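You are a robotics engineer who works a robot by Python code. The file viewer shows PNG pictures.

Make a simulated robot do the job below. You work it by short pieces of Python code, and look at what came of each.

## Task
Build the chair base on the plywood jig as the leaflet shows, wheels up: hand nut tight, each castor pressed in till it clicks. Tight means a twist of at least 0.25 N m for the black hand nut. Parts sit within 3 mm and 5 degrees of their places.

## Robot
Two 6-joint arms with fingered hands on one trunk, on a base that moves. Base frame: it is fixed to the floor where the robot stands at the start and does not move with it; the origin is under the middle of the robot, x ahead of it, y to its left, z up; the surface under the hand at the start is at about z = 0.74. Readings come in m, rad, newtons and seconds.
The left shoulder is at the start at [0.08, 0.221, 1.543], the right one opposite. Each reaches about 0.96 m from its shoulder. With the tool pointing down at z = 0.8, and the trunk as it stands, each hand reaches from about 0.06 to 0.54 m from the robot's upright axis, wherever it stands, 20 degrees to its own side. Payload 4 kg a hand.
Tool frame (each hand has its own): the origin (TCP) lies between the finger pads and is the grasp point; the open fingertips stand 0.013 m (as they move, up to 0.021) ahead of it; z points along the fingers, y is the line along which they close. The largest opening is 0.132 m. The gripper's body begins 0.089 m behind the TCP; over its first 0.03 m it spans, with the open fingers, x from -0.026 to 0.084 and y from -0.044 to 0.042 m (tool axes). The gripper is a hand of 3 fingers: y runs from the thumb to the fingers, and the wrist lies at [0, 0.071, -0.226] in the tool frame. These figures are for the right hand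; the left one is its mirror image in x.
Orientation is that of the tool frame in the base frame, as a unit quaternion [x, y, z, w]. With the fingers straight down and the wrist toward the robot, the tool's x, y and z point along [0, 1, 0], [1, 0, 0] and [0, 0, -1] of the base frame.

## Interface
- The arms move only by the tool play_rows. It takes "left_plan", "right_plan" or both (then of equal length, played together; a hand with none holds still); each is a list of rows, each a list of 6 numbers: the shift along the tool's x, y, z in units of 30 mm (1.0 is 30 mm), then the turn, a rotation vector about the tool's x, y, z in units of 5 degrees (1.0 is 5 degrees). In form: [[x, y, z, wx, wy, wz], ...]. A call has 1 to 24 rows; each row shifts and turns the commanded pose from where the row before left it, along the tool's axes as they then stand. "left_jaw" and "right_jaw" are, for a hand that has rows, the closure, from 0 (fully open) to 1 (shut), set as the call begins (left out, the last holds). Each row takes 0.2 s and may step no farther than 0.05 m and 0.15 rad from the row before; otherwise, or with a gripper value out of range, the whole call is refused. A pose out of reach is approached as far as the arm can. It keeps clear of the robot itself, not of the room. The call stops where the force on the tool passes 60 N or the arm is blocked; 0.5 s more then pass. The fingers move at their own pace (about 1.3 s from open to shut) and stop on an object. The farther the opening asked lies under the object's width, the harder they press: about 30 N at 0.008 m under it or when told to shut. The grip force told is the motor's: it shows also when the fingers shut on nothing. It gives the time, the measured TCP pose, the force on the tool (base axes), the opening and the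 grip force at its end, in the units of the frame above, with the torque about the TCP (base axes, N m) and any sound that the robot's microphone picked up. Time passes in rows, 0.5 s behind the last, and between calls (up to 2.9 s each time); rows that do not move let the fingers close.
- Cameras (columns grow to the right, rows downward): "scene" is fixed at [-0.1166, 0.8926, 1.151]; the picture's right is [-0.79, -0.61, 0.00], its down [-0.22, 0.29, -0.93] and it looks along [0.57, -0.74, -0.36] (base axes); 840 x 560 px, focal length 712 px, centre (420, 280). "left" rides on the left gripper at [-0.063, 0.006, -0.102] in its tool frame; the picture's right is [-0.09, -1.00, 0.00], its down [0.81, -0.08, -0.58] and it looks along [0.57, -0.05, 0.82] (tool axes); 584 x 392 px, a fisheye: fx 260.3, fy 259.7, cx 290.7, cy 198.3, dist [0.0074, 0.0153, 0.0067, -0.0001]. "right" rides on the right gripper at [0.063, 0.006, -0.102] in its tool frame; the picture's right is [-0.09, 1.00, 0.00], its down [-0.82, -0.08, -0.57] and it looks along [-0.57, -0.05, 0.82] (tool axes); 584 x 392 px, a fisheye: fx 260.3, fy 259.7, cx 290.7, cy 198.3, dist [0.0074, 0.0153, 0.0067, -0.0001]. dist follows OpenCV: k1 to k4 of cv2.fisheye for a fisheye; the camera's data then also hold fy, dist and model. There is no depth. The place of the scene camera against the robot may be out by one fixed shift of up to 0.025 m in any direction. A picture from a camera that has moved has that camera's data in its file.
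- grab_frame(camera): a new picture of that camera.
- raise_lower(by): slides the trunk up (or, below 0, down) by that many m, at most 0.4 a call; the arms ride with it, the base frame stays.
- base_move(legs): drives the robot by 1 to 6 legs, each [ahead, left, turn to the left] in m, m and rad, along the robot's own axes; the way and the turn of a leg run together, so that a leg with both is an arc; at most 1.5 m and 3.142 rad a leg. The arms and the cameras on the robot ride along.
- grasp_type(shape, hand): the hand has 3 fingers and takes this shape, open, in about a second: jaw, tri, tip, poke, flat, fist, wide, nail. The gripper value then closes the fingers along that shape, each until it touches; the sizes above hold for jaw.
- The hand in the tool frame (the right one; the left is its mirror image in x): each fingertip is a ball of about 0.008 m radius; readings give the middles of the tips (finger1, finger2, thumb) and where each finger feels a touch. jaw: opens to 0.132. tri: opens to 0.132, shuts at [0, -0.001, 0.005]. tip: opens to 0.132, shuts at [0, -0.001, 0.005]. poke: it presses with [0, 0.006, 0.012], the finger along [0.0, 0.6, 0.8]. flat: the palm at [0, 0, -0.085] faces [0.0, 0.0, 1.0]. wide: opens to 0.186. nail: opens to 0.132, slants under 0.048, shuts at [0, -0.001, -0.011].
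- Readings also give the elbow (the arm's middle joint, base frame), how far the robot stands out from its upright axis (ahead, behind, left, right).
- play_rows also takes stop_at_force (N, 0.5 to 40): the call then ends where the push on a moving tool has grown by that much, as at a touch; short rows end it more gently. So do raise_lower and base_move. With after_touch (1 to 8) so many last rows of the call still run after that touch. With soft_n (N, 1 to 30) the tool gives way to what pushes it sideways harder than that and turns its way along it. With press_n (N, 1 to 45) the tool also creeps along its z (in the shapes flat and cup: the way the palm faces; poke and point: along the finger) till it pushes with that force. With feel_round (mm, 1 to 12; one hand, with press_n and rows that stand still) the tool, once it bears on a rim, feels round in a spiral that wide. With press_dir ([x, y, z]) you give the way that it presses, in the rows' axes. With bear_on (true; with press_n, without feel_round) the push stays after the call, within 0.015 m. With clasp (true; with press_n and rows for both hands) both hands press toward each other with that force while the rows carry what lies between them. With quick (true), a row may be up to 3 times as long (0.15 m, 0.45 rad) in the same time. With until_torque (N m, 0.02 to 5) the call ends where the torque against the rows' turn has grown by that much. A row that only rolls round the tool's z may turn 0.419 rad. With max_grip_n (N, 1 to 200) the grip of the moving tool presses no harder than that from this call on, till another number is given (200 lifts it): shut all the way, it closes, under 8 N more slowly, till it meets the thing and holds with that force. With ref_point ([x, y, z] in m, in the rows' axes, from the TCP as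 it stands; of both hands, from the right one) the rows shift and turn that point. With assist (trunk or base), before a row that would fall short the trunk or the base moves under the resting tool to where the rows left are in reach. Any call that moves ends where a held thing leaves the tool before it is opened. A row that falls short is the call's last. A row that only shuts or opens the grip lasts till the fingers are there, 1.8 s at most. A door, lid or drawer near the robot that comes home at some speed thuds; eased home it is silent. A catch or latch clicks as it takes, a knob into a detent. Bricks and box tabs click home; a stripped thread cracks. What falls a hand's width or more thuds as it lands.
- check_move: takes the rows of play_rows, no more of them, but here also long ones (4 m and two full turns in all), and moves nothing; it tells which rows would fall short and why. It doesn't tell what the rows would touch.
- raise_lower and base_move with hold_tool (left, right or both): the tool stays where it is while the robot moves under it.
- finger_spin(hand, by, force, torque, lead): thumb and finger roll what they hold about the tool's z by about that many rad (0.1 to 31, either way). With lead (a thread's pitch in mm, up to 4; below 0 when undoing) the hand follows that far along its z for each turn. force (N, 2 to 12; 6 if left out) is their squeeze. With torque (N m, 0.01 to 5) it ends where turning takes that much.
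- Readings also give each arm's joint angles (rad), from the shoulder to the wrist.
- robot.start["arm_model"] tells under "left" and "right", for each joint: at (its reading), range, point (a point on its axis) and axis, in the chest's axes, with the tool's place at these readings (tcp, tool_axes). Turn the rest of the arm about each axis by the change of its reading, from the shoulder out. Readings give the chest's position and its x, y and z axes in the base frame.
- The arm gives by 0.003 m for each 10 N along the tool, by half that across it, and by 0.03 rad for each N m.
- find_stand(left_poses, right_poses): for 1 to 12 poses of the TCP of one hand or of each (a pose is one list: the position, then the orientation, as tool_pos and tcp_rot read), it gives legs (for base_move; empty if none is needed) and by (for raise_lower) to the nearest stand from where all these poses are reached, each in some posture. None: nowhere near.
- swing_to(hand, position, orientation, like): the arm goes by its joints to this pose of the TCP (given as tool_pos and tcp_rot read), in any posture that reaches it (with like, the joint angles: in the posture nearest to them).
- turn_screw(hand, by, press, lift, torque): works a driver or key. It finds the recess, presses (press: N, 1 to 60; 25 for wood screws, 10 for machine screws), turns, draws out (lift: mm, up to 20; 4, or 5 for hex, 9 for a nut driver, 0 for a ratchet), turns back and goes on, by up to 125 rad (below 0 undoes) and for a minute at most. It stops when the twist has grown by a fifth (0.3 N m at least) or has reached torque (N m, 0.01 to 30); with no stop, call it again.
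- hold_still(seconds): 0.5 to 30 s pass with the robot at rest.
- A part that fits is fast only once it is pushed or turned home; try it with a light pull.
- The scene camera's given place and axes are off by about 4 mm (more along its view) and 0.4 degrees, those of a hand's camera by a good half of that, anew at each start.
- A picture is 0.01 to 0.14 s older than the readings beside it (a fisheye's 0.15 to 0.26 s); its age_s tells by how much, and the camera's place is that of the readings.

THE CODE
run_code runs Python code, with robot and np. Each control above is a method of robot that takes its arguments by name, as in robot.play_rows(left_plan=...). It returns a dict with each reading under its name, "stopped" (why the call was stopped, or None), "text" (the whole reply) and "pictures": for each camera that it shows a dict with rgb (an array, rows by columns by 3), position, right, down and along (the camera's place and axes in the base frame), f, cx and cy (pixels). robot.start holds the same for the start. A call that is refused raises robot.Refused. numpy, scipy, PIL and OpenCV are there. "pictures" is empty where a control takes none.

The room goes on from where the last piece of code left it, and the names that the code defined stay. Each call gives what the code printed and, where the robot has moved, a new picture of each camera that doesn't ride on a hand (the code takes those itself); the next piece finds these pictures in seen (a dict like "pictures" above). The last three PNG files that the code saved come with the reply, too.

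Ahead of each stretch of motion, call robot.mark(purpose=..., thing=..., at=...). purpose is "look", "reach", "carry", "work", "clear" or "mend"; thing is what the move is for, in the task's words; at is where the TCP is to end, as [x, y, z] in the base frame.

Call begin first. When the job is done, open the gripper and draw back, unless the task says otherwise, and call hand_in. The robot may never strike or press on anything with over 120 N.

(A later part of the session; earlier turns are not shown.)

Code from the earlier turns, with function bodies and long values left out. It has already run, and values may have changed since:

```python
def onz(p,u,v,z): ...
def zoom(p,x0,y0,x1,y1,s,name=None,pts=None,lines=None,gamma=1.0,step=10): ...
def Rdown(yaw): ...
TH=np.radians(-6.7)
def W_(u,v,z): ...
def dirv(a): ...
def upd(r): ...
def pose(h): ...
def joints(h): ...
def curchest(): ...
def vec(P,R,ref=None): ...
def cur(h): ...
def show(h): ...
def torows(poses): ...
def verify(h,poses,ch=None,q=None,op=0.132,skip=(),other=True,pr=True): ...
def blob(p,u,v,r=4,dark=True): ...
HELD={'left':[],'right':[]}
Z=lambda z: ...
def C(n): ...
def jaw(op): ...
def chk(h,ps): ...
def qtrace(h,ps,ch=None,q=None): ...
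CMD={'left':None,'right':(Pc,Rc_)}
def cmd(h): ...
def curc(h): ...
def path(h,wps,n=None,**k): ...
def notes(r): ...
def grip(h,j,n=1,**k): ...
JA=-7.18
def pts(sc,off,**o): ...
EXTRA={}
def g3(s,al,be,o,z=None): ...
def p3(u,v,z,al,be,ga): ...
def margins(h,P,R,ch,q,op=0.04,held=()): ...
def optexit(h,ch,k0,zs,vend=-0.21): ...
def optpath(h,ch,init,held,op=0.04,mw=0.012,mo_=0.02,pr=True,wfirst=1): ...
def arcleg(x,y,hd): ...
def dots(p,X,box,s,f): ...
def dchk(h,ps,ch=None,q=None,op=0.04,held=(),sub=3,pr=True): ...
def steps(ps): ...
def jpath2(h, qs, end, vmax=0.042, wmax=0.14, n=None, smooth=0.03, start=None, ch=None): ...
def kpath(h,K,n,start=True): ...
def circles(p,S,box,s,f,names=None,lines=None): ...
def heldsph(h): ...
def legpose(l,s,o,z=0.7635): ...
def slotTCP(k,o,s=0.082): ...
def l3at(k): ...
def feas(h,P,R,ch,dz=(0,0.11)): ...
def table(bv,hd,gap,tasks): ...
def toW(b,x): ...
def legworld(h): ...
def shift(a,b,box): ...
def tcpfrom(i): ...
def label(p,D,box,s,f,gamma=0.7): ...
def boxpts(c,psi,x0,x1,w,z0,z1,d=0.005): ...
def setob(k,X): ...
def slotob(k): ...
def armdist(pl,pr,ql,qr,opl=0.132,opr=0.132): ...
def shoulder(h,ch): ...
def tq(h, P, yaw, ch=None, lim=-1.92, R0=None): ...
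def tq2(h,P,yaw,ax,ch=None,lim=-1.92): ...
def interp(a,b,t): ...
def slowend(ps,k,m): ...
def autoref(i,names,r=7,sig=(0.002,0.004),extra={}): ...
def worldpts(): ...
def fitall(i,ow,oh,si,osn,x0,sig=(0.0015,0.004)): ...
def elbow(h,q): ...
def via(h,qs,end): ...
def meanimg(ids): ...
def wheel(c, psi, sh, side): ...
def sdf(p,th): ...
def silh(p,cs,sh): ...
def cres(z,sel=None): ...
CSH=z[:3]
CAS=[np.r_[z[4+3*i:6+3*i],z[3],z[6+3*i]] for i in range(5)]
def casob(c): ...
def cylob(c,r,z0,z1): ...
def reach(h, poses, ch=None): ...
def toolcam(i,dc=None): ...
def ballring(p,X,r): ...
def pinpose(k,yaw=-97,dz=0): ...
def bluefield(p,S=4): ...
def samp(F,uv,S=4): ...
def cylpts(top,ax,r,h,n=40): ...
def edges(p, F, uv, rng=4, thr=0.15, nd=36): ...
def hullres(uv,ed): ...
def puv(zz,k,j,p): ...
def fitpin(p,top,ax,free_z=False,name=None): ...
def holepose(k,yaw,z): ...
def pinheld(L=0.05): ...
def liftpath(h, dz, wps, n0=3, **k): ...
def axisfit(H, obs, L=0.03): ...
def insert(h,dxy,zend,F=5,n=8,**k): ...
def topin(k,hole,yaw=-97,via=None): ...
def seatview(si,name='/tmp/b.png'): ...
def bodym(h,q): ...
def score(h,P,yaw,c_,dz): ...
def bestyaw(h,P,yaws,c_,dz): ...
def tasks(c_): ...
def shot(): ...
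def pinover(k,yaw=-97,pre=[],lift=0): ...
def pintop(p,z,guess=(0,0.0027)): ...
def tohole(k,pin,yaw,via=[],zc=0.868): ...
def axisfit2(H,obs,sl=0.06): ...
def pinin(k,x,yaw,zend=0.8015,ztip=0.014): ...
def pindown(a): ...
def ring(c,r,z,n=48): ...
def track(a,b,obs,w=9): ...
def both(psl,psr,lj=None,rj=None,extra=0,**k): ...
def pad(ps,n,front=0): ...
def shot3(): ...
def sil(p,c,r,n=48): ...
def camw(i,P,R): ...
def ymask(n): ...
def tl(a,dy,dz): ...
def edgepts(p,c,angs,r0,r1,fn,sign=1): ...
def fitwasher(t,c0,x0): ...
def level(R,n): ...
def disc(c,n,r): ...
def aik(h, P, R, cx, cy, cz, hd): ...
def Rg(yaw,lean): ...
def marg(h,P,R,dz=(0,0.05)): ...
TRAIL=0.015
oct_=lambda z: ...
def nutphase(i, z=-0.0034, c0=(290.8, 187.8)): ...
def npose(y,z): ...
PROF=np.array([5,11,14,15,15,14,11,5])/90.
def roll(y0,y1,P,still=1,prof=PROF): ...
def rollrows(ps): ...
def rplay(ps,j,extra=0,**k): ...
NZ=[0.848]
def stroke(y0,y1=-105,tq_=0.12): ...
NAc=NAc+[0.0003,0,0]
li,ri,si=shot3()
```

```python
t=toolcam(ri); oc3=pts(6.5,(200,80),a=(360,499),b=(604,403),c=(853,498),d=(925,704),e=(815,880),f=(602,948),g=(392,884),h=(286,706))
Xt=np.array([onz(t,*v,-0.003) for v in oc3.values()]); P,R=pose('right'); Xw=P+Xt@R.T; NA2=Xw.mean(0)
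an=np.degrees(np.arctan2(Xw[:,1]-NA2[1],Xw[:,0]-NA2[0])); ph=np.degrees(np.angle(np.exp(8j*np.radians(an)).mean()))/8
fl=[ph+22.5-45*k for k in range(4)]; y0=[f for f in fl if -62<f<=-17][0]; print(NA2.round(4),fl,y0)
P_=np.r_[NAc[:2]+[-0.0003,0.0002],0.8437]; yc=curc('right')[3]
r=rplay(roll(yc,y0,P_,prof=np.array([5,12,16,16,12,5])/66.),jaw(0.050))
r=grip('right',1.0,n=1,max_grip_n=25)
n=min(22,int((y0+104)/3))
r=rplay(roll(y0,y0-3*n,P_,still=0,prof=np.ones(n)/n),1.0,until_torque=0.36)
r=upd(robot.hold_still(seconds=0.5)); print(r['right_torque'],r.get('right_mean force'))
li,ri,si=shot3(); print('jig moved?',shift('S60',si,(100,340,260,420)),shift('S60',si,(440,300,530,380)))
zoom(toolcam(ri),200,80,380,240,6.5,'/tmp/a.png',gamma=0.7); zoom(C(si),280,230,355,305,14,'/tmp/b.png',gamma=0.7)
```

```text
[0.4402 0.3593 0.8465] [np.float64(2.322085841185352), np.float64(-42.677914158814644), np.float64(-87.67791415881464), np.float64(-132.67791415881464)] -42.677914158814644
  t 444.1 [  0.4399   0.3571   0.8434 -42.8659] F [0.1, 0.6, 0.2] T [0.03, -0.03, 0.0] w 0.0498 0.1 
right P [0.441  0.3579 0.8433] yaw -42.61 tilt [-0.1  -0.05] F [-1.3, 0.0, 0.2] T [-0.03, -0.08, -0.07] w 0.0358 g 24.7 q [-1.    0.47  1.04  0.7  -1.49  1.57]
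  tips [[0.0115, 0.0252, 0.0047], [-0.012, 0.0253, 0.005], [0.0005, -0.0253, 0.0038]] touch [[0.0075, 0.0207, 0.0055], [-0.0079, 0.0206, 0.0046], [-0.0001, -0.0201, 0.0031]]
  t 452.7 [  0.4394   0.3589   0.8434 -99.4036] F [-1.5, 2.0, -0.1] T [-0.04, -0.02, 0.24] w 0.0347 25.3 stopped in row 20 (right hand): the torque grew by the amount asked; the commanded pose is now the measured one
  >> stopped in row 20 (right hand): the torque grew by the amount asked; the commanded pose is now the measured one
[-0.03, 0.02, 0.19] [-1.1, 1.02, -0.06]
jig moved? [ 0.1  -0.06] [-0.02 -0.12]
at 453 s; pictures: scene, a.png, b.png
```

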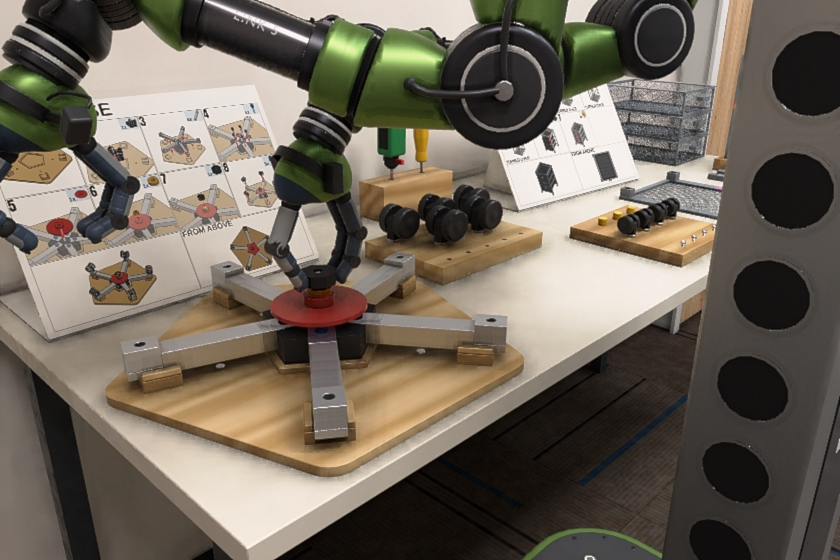

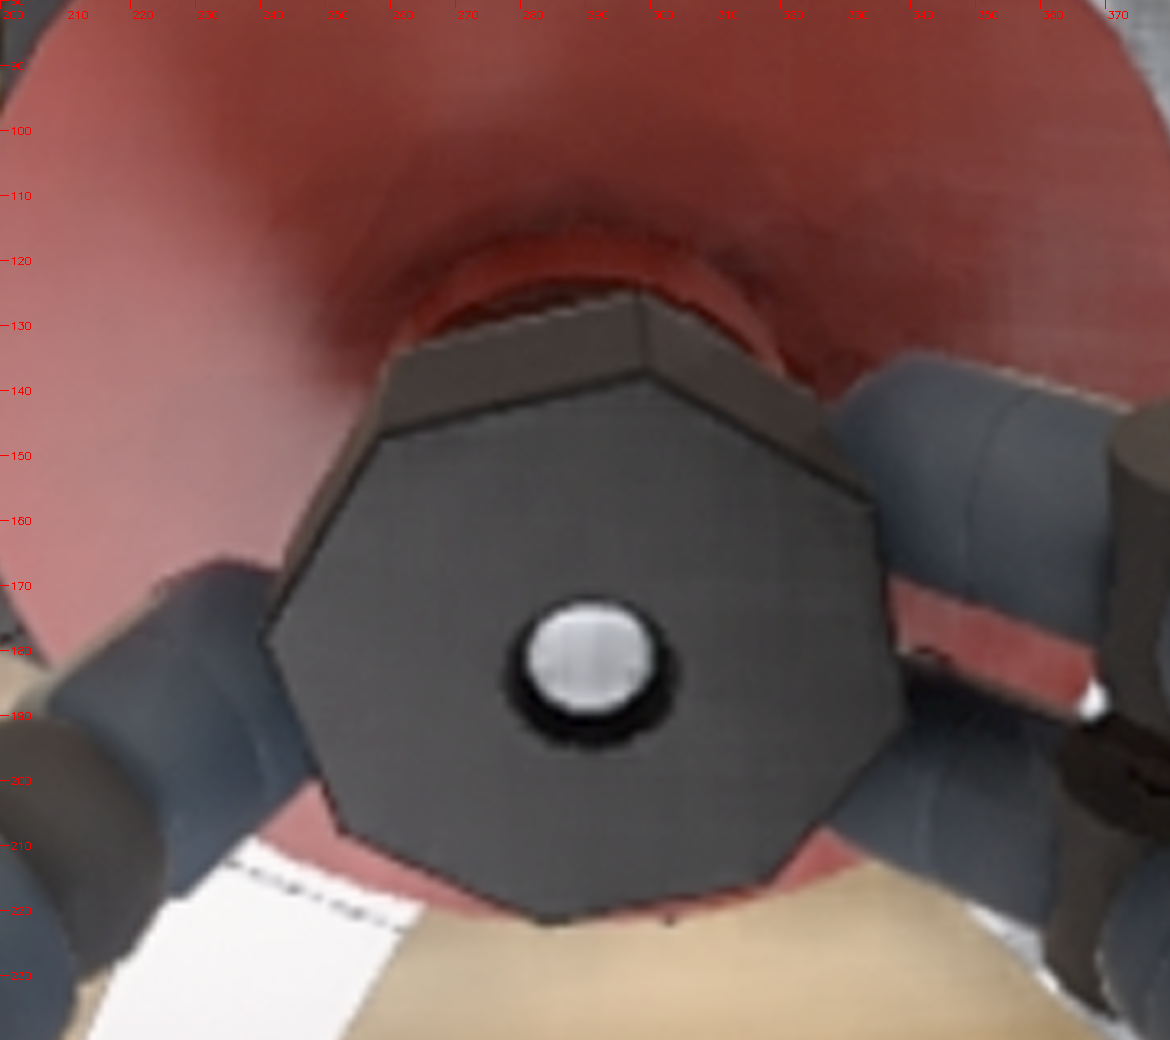

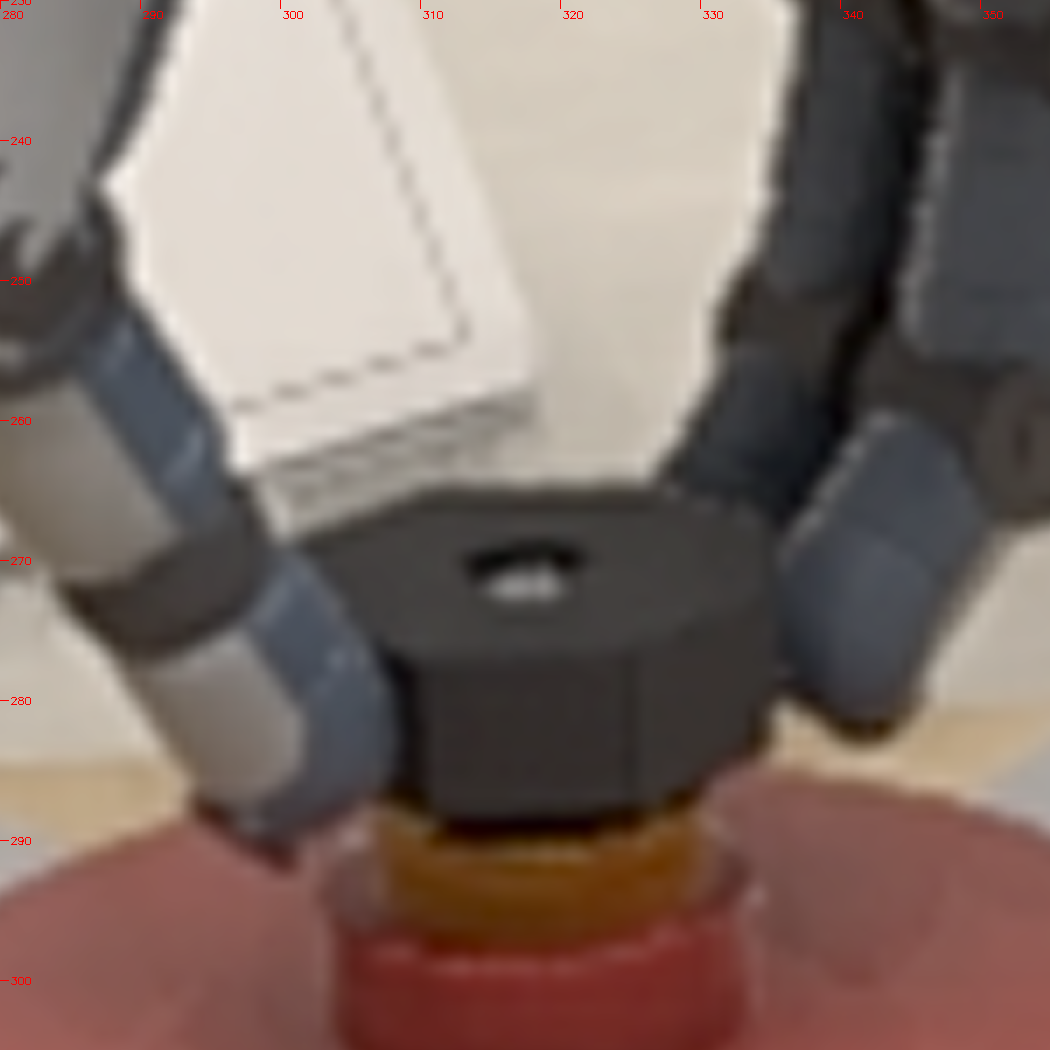

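```python
t=toolcam(ri); oc3=pts(6.5,(200,80),a=(379,440),b=(647,372),c=(875,505),d=(906,716),e=(770,884),f=(549,926),g=(340,829),h=(261,640))
Xt=np.array([onz(t,*v,-0.003) for v in oc3.values()]); P,R=pose('right'); Xw=P+Xt@R.T; NA3=Xw.mean(0)
an=np.degrees(np.arctan2(Xw[:,1]-NA3[1],Xw[:,0]-NA3[0])); ph2=np.degrees(np.angle(np.exp(8j*np.radians(an)).mean()))/8
fl=[ph2+22.5-45*k for k in range(4)]; y0=[f for f in fl if -62<f<=-17][0]; print(NA3.round(4),Xt.mean(0).round(4),fl,y0)
P_=np.r_[NAc[:2]+[-0.0004,0.0004],0.8435]; yc=curc('right')[3]
r=rplay(roll(yc,y0,P_,prof=np.array([5,12,16,16,12,5])/66.),jaw(0.050))
r=grip('right',1.0,n=1,max_grip_n=200); T0z=r['right_torque'][2]
n=min(15,int((y0+104)/4))
r=rplay(roll(y0,y0-4*n,P_,still=0,prof=np.ones(n)/n),1.0,until_torque=round(0.38-T0z,2))
li,ri,si=shot3(); print('jig moved?',shift('S60',si,(100,340,260,420)),shift('S60',si,(440,300,530,380)))
zoom(toolcam(ri),200,80,380,240,6.5,'/tmp/a.png',gamma=0.7); zoom(C(si),280,230,355,305,14,'/tmp/b.png',gamma=0.7)
```

```text
[0.4403 0.3585 0.8465] [ 0.0009  0.0003 -0.003 ] [np.float64(43.8282130256282), np.float64(-1.1717869743717984), np.float64(-46.1717869743718), np.float64(-91.1717869743718)] -46.1717869743718
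  t 455.1 [  0.441    0.3573   0.844  -46.2057] F [0.2, -0.3, 0.0] T [0.01, -0.01, -0.04] w 0.0507 0.0 
right P [0.4404 0.3572 0.8427] yaw -46.31 tilt [-0.15  0.06] F [-1.3, 0.0, 1.2] T [-0.04, -0.01, -0.04] w 0.0365 g 24.2 q [-1.    0.45  1.06  0.7  -1.45  1.62]
  tips [[0.0129, 0.0267, 0.0044], [-0.0121, 0.0251, 0.0052], [0.0002, -0.0253, 0.0024]] touch [[0.0097, 0.0204, 0.0054], [-0.0085, 0.0207, 0.0056], [0.0007, -0.0187, 0.0033]]
  t 458.6 [  0.4387   0.3574   0.8432 -59.9822] F [-2.5, -1.3, 0.3] T [-0.03, -0.06, 0.23] w 0.0363 29.9 stopped in row 5 (right hand): the torque grew by the amount asked; the commanded pose is now the measured one
  >> stopped in row 5 (right hand): the torque grew by the amount asked; the commanded pose is now the measured one
jig moved? [-0.06 -0.17] [-0.34 -0.14]
at 459 s; pictures: scene, a.png, b.png
```

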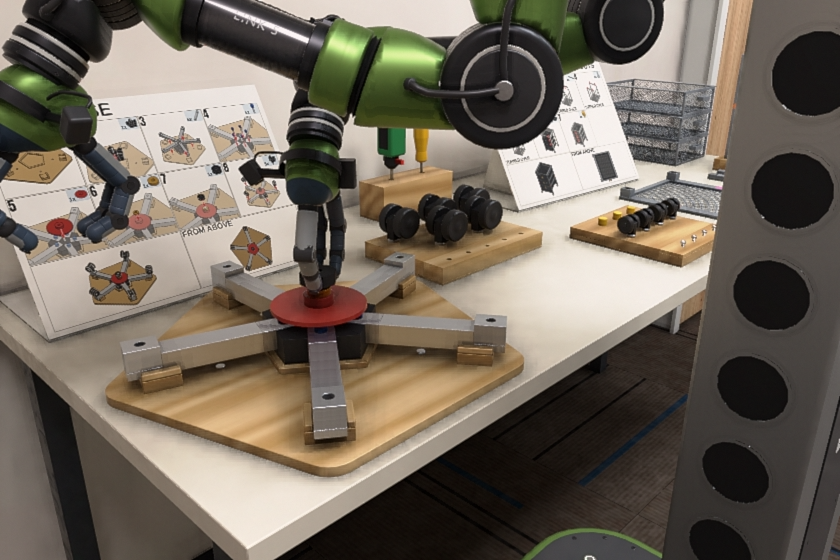

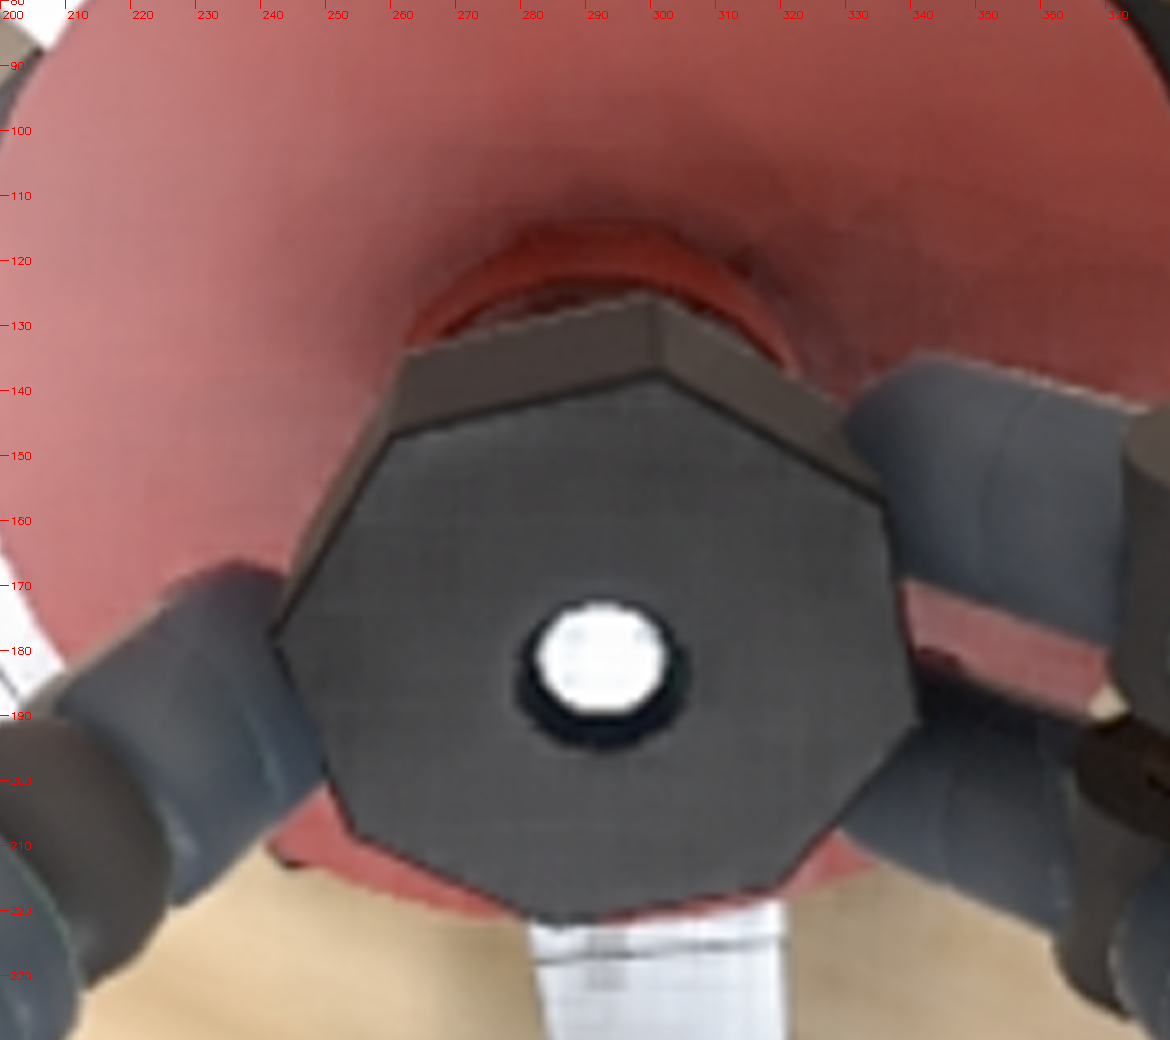

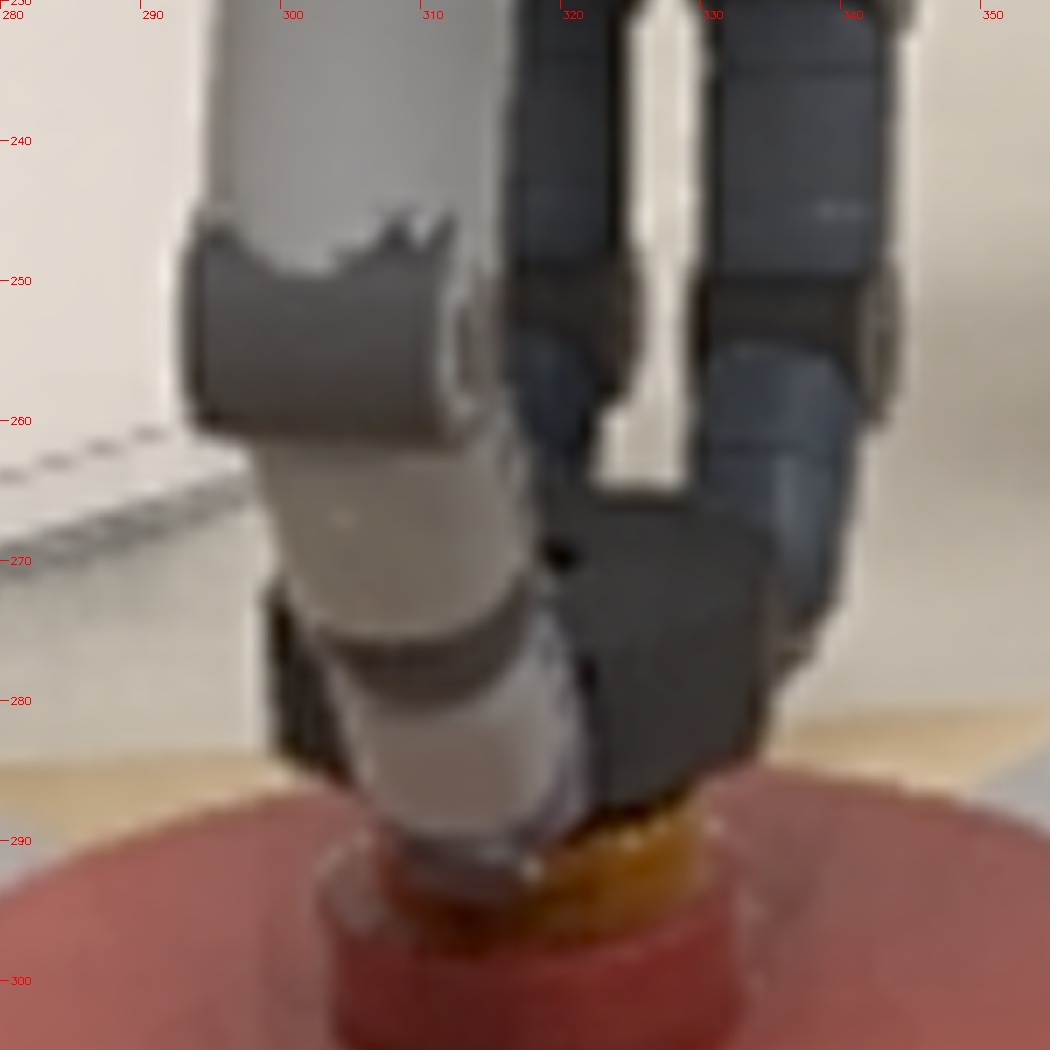

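```python
def nutang(i):
    t=toolcam(i); c=blob(t,292.5,181,r=14,dark=False); return nutphase(i,-0.003,(c[0],c[1]+2.8))[0]
a0=nutang(ri); y_=cur('right')[3]
r=upd(robot.play_rows(right_plan=[[0,0,0,0,0,0.4]]*2+[[0]*6]*2)); CMD['right']=None; notes(r); show('right')
T=[r['right_torque'][2]]
r=upd(robot.hold_still(seconds=0.5)); T.append(r['right_torque'][2]); print(T)
li,ri,si=shot3(); print(a0,nutang(ri),y_,cur('right')[3])
zoom(toolcam(ri),200,80,380,240,6.5,'/tmp/a.png',gamma=0.7)
```

```text
right P [0.4383 0.3573 0.8432] yaw -63.40 tilt [-0.75  0.18] F [-3.6, 1.5, 0.7] T [-0.02, -0.03, 0.43] w 0.0362 g 29.3 q [-1.01  0.39  1.16  0.65 -1.29  1.9 ]
[0.43, 0.42]
24.0 24.5 -59.98217264668263 -63.40083134929347
at 460 s; pictures: scene, a.png
```

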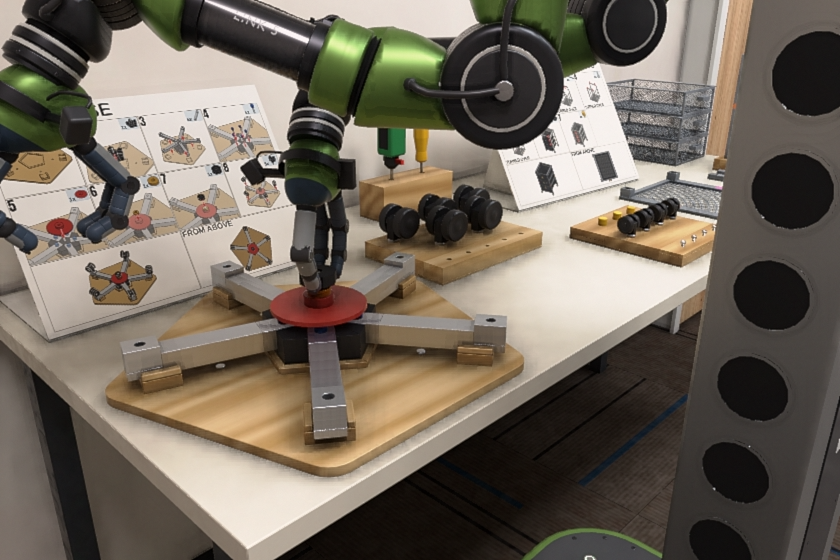

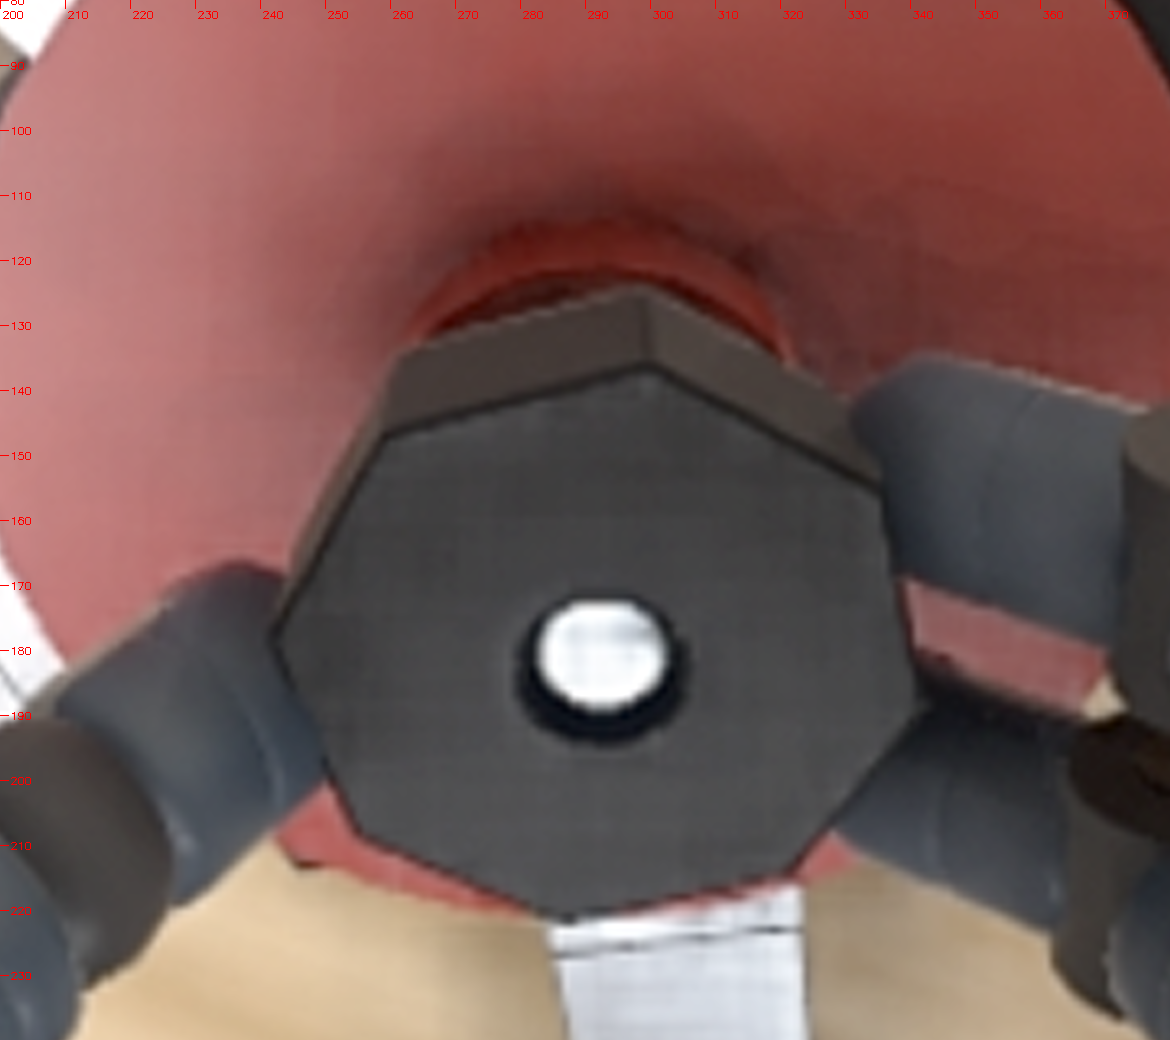

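```python
def m1(h,P,R,st_,z,dz=(0,0.05)):
    b=W_(st_[0],st_[1],0); o=[aik(h,P+Z(d),R,b[0],b[1],z,np.radians(st_[2])+TH) for d in dz]; return o[0][0],float(min(x[1] for x in o))
def table(h,st_,y,leans,zs,ks=range(5)):
    print('==',h,st_,y)
    for l in leans:
        for z in zs:
            pk=[m1(h,np.r_[CAS[i][:2],0.804],Rg(y,l),st_,z) for i in range(5)]
            pl=[m1(h,np.r_[(EXTRA['S%d'%k]+TRAIL*dirv(JA+72*k))[:2],0.836],Rg(y+JA+72*k+97,l),st_,z) for k in ks]
            print('lean',l,'z',z,'pick',' '.join('%5.2f(%4.1f)'%(m,q[5]) for q,m in pk),'| place',' '.join('S%d %5.2f(%4.1f)'%(k,m,q[5]) for k,(q,m) in zip(ks,pl)))
table('left',(0.08,0.125,0),173,(0,15,30),(1.447,1.52,1.58),(0,1,3,4))
table('left',(0.08,0.22,-10),173,(0,15),(1.447,1.52,1.58),(0,1,3,4))
table('right',(0.08,0.125,0),173,(0,-15,-30),(1.447,1.55),(0,3,4))
table('right',(0.08,0.125,0),-97,(0,),(1.447,1.55),(3,4))
table('right',(0.06,0.22,35),173,(-30,0,15,30),(1.447,1.58),(0,1,2,3,4))
table('right',(0.06,0.22,35),-97,(0,),(1.447,1.58),(2,3,4))
```

```text
== left (0.08, 0.125, 0) 173
lean 0 z 1.447 pick  0.21(-2.4)  0.23(-2.2)  0.73(-2.2)  0.03(-2.0)  0.42(-2.0) | place S0  0.28(-1.6) S1 -0.13(-1.0) S3  0.12( 2.2) S4  0.53(-2.1)
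lean 0 z 1.52 pick  0.19(-2.2)  0.11(-2.0)  0.43(-2.0)  0.49(-1.8) -1.00(-1.6) | place S0  0.45(-1.4) S1  0.04(-0.9) S3  0.20( 2.0) S4  0.74(-2.0)
lean 0 z 1.58 pick  0.32(-2.0)  0.08(-1.8) -1.00(-1.5) -1.00(-1.4) -1.00(-1.5) | place S0  0.46(-1.3) S1  0.21(-0.8) S3  0.27( 1.9) S4  0.67(-1.9)
lean 15 z 1.447 pick  0.40(-2.5)  0.47(-2.2)  0.10(-2.2)  0.06(-2.0)  0.54(-2.0) | place S0  0.47(-1.4) S1 -0.02(-0.9) S3 -0.42( 1.8) S4  0.46(-2.1)
lean 15 z 1.52 pick  0.32(-2.4)  0.37(-2.1)  0.33(-2.1)  0.02(-1.8)  0.16(-1.7) | place S0  0.62(-1.3) S1  0.14(-0.7) S3 -0.37( 1.7) S4  0.51(-2.0)
lean 15 z 1.58 pick  0.10(-2.2)  0.19(-1.9)  0.07(-1.6)  0.05(-1.5) -1.00(-1.3) | place S0  0.62(-1.1) S1  0.29(-0.6) S3 -0.31( 1.6) S4  0.36(-1.9)
lean 30 z 1.447 pick  0.31(-2.7)  0.38(-2.4)  0.27(-2.3)  0.31(-2.0)  0.32(-2.0) | place S0  0.63(-1.2) S1  0.09(-0.6) S3 -0.45( 1.9) S4  0.40(-2.3)
lean 30 z 1.52 pick  0.16(-2.8)  0.15(-2.3)  0.10(-2.3)  0.15(-1.9)  0.03(-1.7) | place S0  0.63(-1.0) S1  0.24(-0.4) S3 -0.39( 1.8) S4  0.20(-2.3)
lean 30 z 1.58 pick -0.07( 3.0) -0.07(-2.3) -0.22(-1.4) -0.05(-1.3) -1.00(-0.4) | place S0  0.62(-0.8) S1  0.37(-0.3) S3 -0.31( 1.7) S4  0.03(-2.2)
== left (0.08, 0.22, -10) 173
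lean 0 z 1.447 pick  0.75(-2.2) -0.00(-2.0)  0.63(-2.0)  0.61(-1.9) -1.00(-1.6) | place S0  0.15(-1.4) S1 -0.23(-1.0) S3  0.21(-2.1) S4  0.49(-1.9)
lean 0 z 1.52 pick  0.60(-2.0)  0.02(-1.8)  0.08(-1.7)  0.02(-1.5) -1.00(-1.5) | place S0  0.31(-1.3) S1 -0.05(-0.8) S3  0.30(-2.0) S4  0.66(-1.8)
lean 0 z 1.58 pick  0.14(-1.7)  0.21(-1.6) -1.00(-1.5) -1.00(-1.4) -1.00(-1.5) | place S0  0.46(-1.2) S1  0.10(-0.7) S3  0.30(-1.8) S4  0.62(-1.6)
lean 15 z 1.447 pick  0.32(-2.2)  0.30(-2.0)  0.61(-2.0)  0.69(-1.8)  0.42(-1.8) | place S0  0.32(-1.3) S1 -0.13(-0.7) S3 -0.12( 3.1) S4  0.49(-1.8)
lean 15 z 1.52 pick  0.23(-2.0)  0.19(-1.8)  0.38(-1.8)  0.47(-1.6) -1.00(-1.3) | place S0  0.48(-1.1) S1  0.04(-0.6) S3 -0.10( 3.0) S4  0.70(-1.7)
lean 15 z 1.58 pick  0.17(-1.8)  0.16(-1.6) -1.00(-1.2) -1.00(-1.1) -1.00(-1.2) | place S0  0.60(-1.0) S1  0.18(-0.5) S3  0.00( 2.9) S4  0.56(-1.5)
== right (0.08, 0.125, 0) 173
lean 0 z 1.447 pick  0.41(-2.5)  0.40(-2.5)  0.19(-2.8)  0.10(-2.9) -0.09(-3.1) | place S0 -1.00( 1.9) S3 -0.26(-0.8) S4  0.44(-2.5)
lean 0 z 1.55 pick  0.28(-2.3)  0.42(-2.4)  0.29(-2.6)  0.17(-2.8) -0.08(-3.1) | place S0 -1.00( 1.7) S3 -0.30(-0.7) S4  0.40(-2.3)
lean -15 z 1.447 pick  0.34(-2.7)  0.26(-2.7)  0.02(-3.0) -0.12( 3.1) -0.03( 3.0) | place S0 -1.00( 2.0) S3 -0.18(-0.6) S4  0.38(-2.6)
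lean -15 z 1.55 pick  0.21(-2.6)  0.23(-2.7) -0.09(-3.1) -0.06( 3.0)  0.12( 2.8) | place S0 -1.00( 1.9) S3 -0.02(-0.4) S4  0.34(-2.6)
lean -30 z 1.447 pick  0.09(-2.9) -0.06(-3.1) -0.14( 3.0)  0.03( 2.9)  0.11( 2.8) | place S0 -1.00( 2.0) S3 -0.10(-0.4) S4  0.17(-2.8)
lean -30 z 1.55 pick -0.03( 3.0) -0.09( 2.9)  0.11( 2.7)  0.28( 2.5)  0.37( 2.4) | place S0 -1.00( 2.0) S3  0.11(-0.2) S4 -0.04(-3.0)
== right (0.08, 0.125, 0) -97
lean 0 z 1.447 pick  0.54( 1.8)  0.47( 1.7)  0.40( 1.6)  0.31( 1.5)  0.26( 1.4) | place S3  0.31(-2.1) S4  0.38( 1.9)
lean 0 z 1.55 pick  0.54( 1.5)  0.54( 1.5)  0.62( 1.4)  0.54( 1.3)  0.51( 1.2) | place S3  0.31(-1.9) S4  0.29( 1.6)
== right (0.06, 0.22, 35) 173
lean -30 z 1.447 pick  0.19( 2.7) -0.13( 2.5)  0.39( 2.5)  0.32( 2.3)  0.42( 2.4) | place S0  0.41( 2.1) S1 -1.00( 1.5) S2 -0.27( 1.0) S3 -0.40( 0.1) S4 -0.44( 2.7)
lean -30 z 1.58 pick  0.43( 2.3)  0.15( 2.1)  0.62( 2.1)  0.37( 2.0)  0.42( 1.9) | place S0 -1.00( 1.7) S1 -1.00( 1.4) S2 -1.00( 0.9) S3 -0.06( 0.3) S4 -0.20( 2.3)
lean 0 z 1.447 pick -0.08(-3.1) -0.24( 2.9)  0.16( 2.8) -0.22( 2.4)  0.35( 2.4) | place S0  0.66( 2.1) S1  0.32( 1.3) S2 -0.23( 0.7) S3 -0.41(-0.5) S4  0.19(-2.8)
lean 0 z 1.58 pick -0.06(-3.0) -0.04( 2.8)  0.25( 2.6) -0.02( 2.1)  0.38( 2.1) | place S0  0.55( 1.8) S1 -1.00( 1.0) S2 -1.00( 0.5) S3 -0.04(-0.4) S4  0.28(-2.6)
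lean 15 z 1.447 pick  0.13(-2.8) -0.22(-2.9) -0.06( 3.1) -0.26( 2.7)  0.19( 2.6) | place S0  0.60( 2.1) S1  0.44( 1.2) S2 -0.16( 0.6) S3 -0.47(-0.7) S4  0.37(-2.5)
lean 15 z 1.58 pick  0.33(-2.5) -0.01(-2.6) -0.12(-3.0) -0.06( 2.7)  0.14( 2.5) | place S0  0.40( 1.8) S1 -1.00( 0.7) S2  0.20( 0.3) S3 -0.09(-0.6) S4  0.57(-2.2)
lean 30 z 1.447 pick  0.26(-2.6)  0.09(-2.6) -0.01(-2.9) -0.31(-3.1)  0.05( 3.0) | place S0  0.50( 2.1) S1  0.61( 1.0) S2 -0.09( 0.3) S3 -0.53(-1.0) S4  0.46(-2.4)
lean 30 z 1.58 pick  0.56(-2.2)  0.26(-2.2)  0.32(-2.4)  0.02(-2.5) -0.11(-2.8) | place S0  0.10( 1.7) S1 -0.05( 0.4) S2  0.21( 0.0) S3 -0.15(-0.9) S4  0.73(-2.1)
== right (0.06, 0.22, 35) -97
lean 0 z 1.447 pick  0.22( 1.4)  0.11( 1.3)  0.06( 1.2) -0.06( 1.1) -0.05( 1.0) | place S2 -0.16(-0.9) S3  0.32(-1.6) S4  0.08( 1.5)
lean 0 z 1.58 pick  0.52( 1.2)  0.39( 1.0)  0.38( 1.0)  0.26( 0.8)  0.29( 0.8) | place S2  0.01(-0.6) S3  0.40(-1.4) S4  0.18( 1.3)
at 460 s; pictures: none, as the robot has not moved
```

```python
print(np.array(CAS).round(4), CSH)
def casmodel(c,psi,tr=0.015,hw=0.009,hx0=-0.006,hx1=0.023,hz0=-0.030,hz1=0.006,sl=0.022,R=None):
    # c: axle middle; psi: heading of the axle; the stem lies toward psi+90
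    A=np.c_[dirv(psi),dirv(psi+90),Z(1)] if R is None else R; T=lambda X:c+np.array(X)@A.T; L=[]; t=np.linspace(0,2*np.pi,49)
    for w in(CSH[1],CSH[2],-CSH[1],-CSH[2]): L.append(T(np.c_[np.full(49,w),CSH[0]*np.cos(t),CSH[0]*np.sin(t)]))
    for z in(hz0,hz1): L.append(T([[-hw,hx0,z],[hw,hx0,z],[hw,hx1,z],[-hw,hx1,z],[-hw,hx0,z]]))
    for s in(1,-1): L.append(T([[s*hw,hx1,hz0],[s*hw,hx1,hz1]]))
    L.append(T(np.c_[0.009*np.cos(t),tr+0.009*np.sin(t),np.full(49,-0.032)])); L.append(T(np.c_[0.005*np.cos(t),tr+0.005*np.sin(t),np.full(49,-0.032-sl)]))
    return L
L=sum([casmodel(np.array(CAS[i][:3]),CAS[i][3]) for i in(0,1)],[])
zoom(C('R86'),465,55,584,215,7,'/tmp/a.png',gamma=0.6,lines=L)
zoom(C('S60'),370,195,480,255,11,'/tmp/b.png',gamma=0.6,lines=L)
```

```text
[[ 0.5863  0.0263  0.8032 -7.3571]
 [ 0.5171 -0.0101  0.8032 -7.1369]
 [ 0.5744 -0.0624  0.8032 -7.3722]
 [ 0.5056 -0.099   0.8032 -7.2085]
 [ 0.563  -0.1514  0.8032 -6.7347]] [0.0244 0.0096 0.0246]
at 460 s; pictures: a.png, b.png
```

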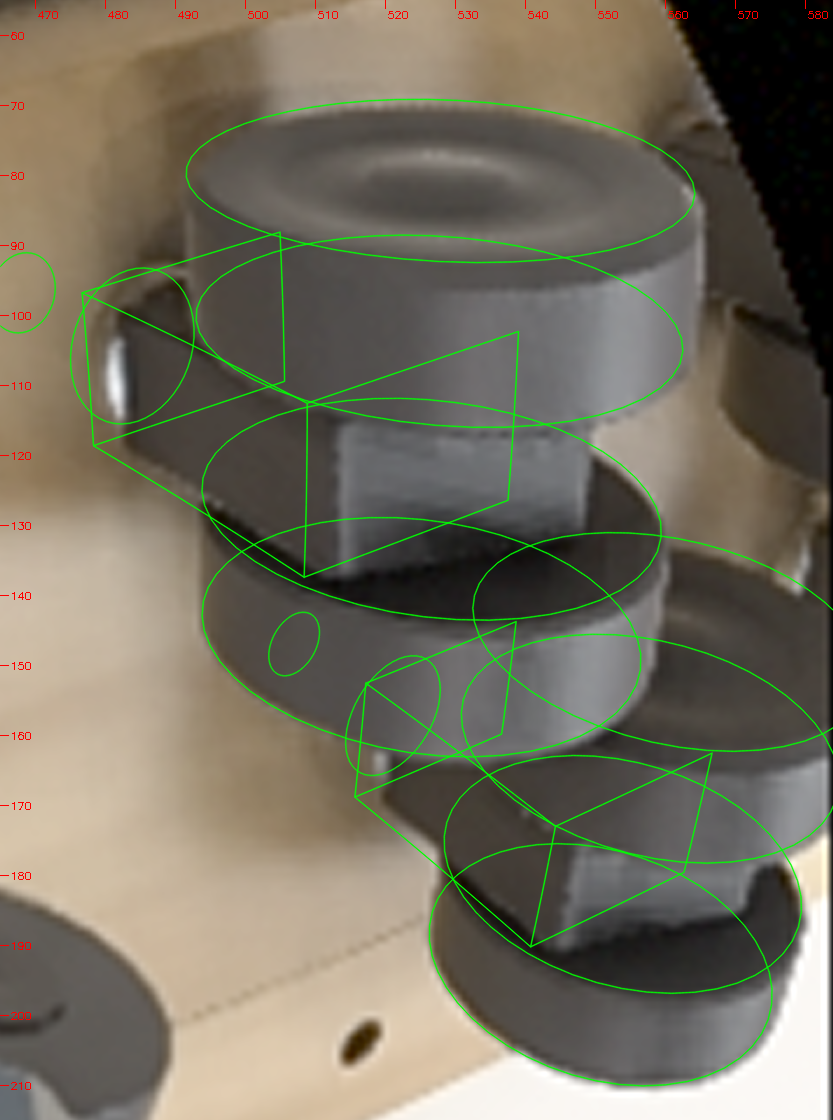

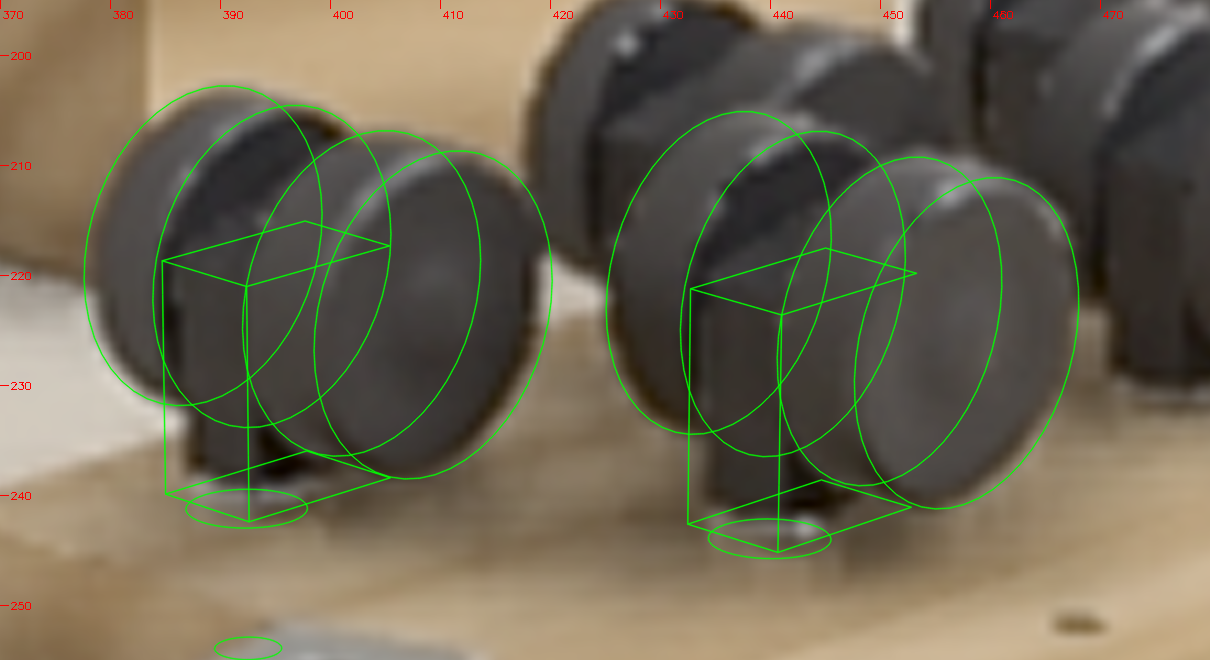

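```python
HELD['right']=[]; HELD['left']=[]
setob('nut',cylob(np.array([0.4408,0.3565,0]),0.022,0.829,0.851))
ch=curchest()
RP=np.r_[0.30,-0.37,0.97]
psr=liftpath('right',0.045,[np.r_[0.45,0.20,0.935,-85,0,0],np.r_[0.42,-0.12,0.96,-125,0,0],np.r_[RP,-160,0,0]],v=0.046,blend=0.08)
psr=[psr[0]]*1+psr
LEAN=15
def pickpose(i,dz=0.0,lean=LEAN,y=None,off=0.005):
    c=CAS[i]; y=c[3]-180 if y is None else y; return np.r_[(np.array(c[:3])+off*dirv(c[3]+90))[:2],0.7997+0.0045+0.003+dz],Rg(y,lean)
Ph,Rh=pickpose(1,0.055); Ph=Ph+[0.001,0.003,0]; wh=vec(Ph,Rh,-187); print(wh)
psl=path('left',[np.r_[0.53,0.36,0.96,-125,0,0],np.r_[Ph[:2]+[0.0,0.06],0.93,-178,wh[4]*.8,wh[5]*.8],wh],v=0.044,blend=0.08)
n=max(len(psl)+4,len(psr))-1; print(len(psl),len(psr),n); psl=pad(psl,n,n+1-len(psl)); psr=pad(psr,n)
steps(psl); steps(psr); verify('right',psr,op=0.055,skip=('nut','stud','washer','boss','plate'),other=False); verify('left',psl,op=0.07,other=False); chk('left',psl); chk('right',psr)
d=armdist(psl,psr,joints('left'),joints('right'),0.07,0.055)
print(qtrace('right',psr)[::3].round(2)); print(qtrace('left',psl)[::3].round(2))
```

```text
[   0.5187   -0.0022    0.8622 -187.1369  -14.8838    1.8636]
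18 23 22
max step 0.042 m 0.125 rad
max step 0.046 m 0.101 rad
right 22 rows; ikerr 0.0000 margin (0.05, 4, 21) dq 0.19 clear (0.023, 'set4', 'ftip', 0) other arm 9.000 qend [ 1.14 -0.16  2.21  0.76 -1.96  1.87]
left 22 rows; ikerr 0.0000 margin (0.37, 2, 11) dq 0.13 clear (0.026, 'cas1', 'ftip', 22) other arm 9.000 qend [-0.67 -0.03  1.73 -0.29 -1.02 -2.31]
left hand would fall short: row 11, 12, 13, 14, 15, 16, 17, 19, 20, 21, 22 (row 11: the arm would meet the other arm; short by 0.012 m and 0.017 rad; no clear posture reaches the last pose from here; it does with the base 0.1 m ahead and 0.0 to the left and the trunk moved by -0.15; with assist the robot looks for a place from which the rows are in reach)
every row is in reach
arms (0.059, 'fore3', 'palm', 4)
[[-1.01  0.39  1.15  0.65 -1.27  1.91]
 [-1.01  0.39  1.23  0.64 -1.33  1.95]
 [-0.91  0.21  1.61  0.6  -1.45  2.13]
 [-0.68 -0.04  1.99  0.57 -1.53  2.25]
 [-0.32 -0.25  2.22  0.59 -1.58  2.22]
 [ 0.17 -0.34  2.32  0.66 -1.7   2.08]
 [ 0.72 -0.32  2.33  0.73 -1.86  1.92]
 [ 1.11 -0.18  2.23  0.76 -1.95  1.87]]
[[ 0.74 -0.03  1.96 -0.47 -1.41 -2.42]
 [ 0.74 -0.03  1.96 -0.47 -1.41 -2.42]
 [ 0.7  -0.05  1.99 -0.48 -1.42 -2.41]
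 [ 0.38 -0.17  2.15 -0.53 -1.51 -2.34]
 [ 0.   -0.19  2.2  -0.56 -1.6  -2.25]
 [-0.3  -0.18  2.17 -0.47 -1.54 -2.25]
 [-0.53 -0.11  2.05 -0.37 -1.39 -2.29]
 [-0.66 -0.04  1.78 -0.29 -1.07 -2.31]]
at 460 s; pictures: scene
```

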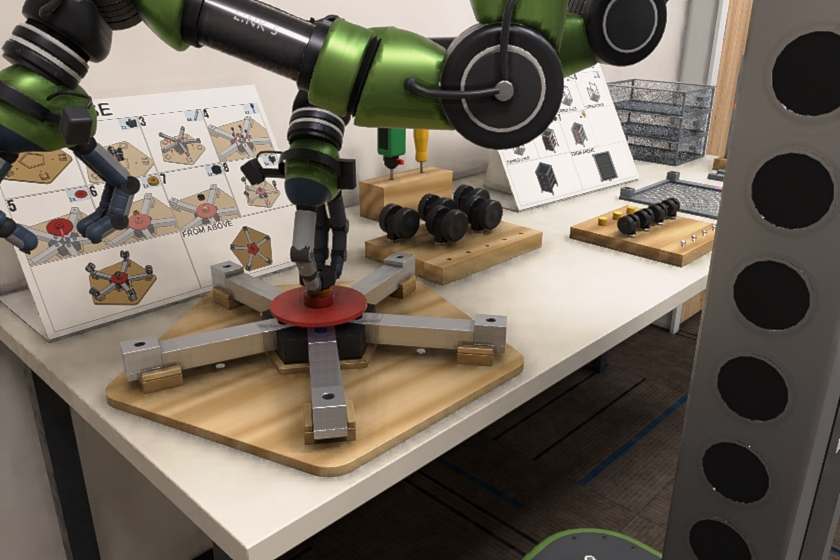

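```python
RP=np.r_[0.36,-0.35,0.96]
psr=liftpath('right',0.045,[np.r_[0.46,0.20,0.935,-85,0,0],np.r_[0.44,-0.10,0.955,-130,0,0],np.r_[RP,-172,0,0]],v=0.047,blend=0.08); psr=[psr[0]]+psr
n=max(len(psl),len(psr))-1; psr=pad(psr,n); psl=pad(psl,n)
verify('right',psr,op=0.055,skip=('nut','stud','washer','boss','plate'),other=False); d=armdist(psl,psr,joints('left'),joints('right'),0.07,0.055)
t=robot.check_move(left_plan=torows(psl),right_plan=torows(psr))['text']; print(t[:400])
assert 'fall short' not in t and d>0.05
robot.mark(purpose='reach',thing='castor',at=Ph.round(4).tolist())
r=upd(robot.grasp_type(shape='jaw',hand='left'))
r=both(psl,psr,lj=jaw(0.066),rj=jaw(0.054),extra=2)
li,ri,si=shot3()
L=sum([casmodel(np.array(CAS[i][:3]),CAS[i][3],0.013,0.008,-0.008,0.020,-0.028,0.008) for i in(1,)],[])
zoom(C(li),150,40,430,260,4.3,'/tmp/a.png',gamma=0.6,lines=L); zoom(C(si),270,240,370,330,10,'/tmp/b.png',gamma=0.7); zoom(C(li),0,0,584,392,2,'/tmp/c.png',gamma=0.7)
```

```text
right 22 rows; ikerr 0.0000 margin (0.26, 2, 16) dq 0.17 clear (0.023, 'set4', 'ftip', 0) other arm 9.000 qend [ 0.92 -0.19  2.21  0.64 -1.68  2.15]
arms (0.059, 'fore3', 'palm', 4)
every row is in reach
left fingertips at the last pose, as now bent (base frame): [[0.496, 0.015, 0.868], [0.493, -0.008, 0.876], [0.547, -0.002, 0.873]]
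right fingertips at the last pose, as now bent (base frame): [[0.336, -0.365, 0.955], [0.336, -0.341, 0.956], [0.384, -0.347, 0.957]]
left P [ 0.5206 -0.0032  0.8613] yaw -186.87 tilt [-14.93   2.12] F [0.2, -0.5, 0.8] T [0.02, 0.01, -0.03] w 0.0655 g 0.0 q [-0.67 -0.03  1.74 -0.29 -1.03 -2.31]
right P [ 0.3605 -0.3517  0.9599] yaw -172.13 tilt [-0.09  0.08] F [-1.0, -0.7, -0.5] T [-0.02, 0.0, 0.0] w 0.0535 g 0.1 q [ 0.92 -0.2   2.22  0.64 -1.68  2.14]
at 468 s; pictures: scene, a.png, b.png, c.png
```

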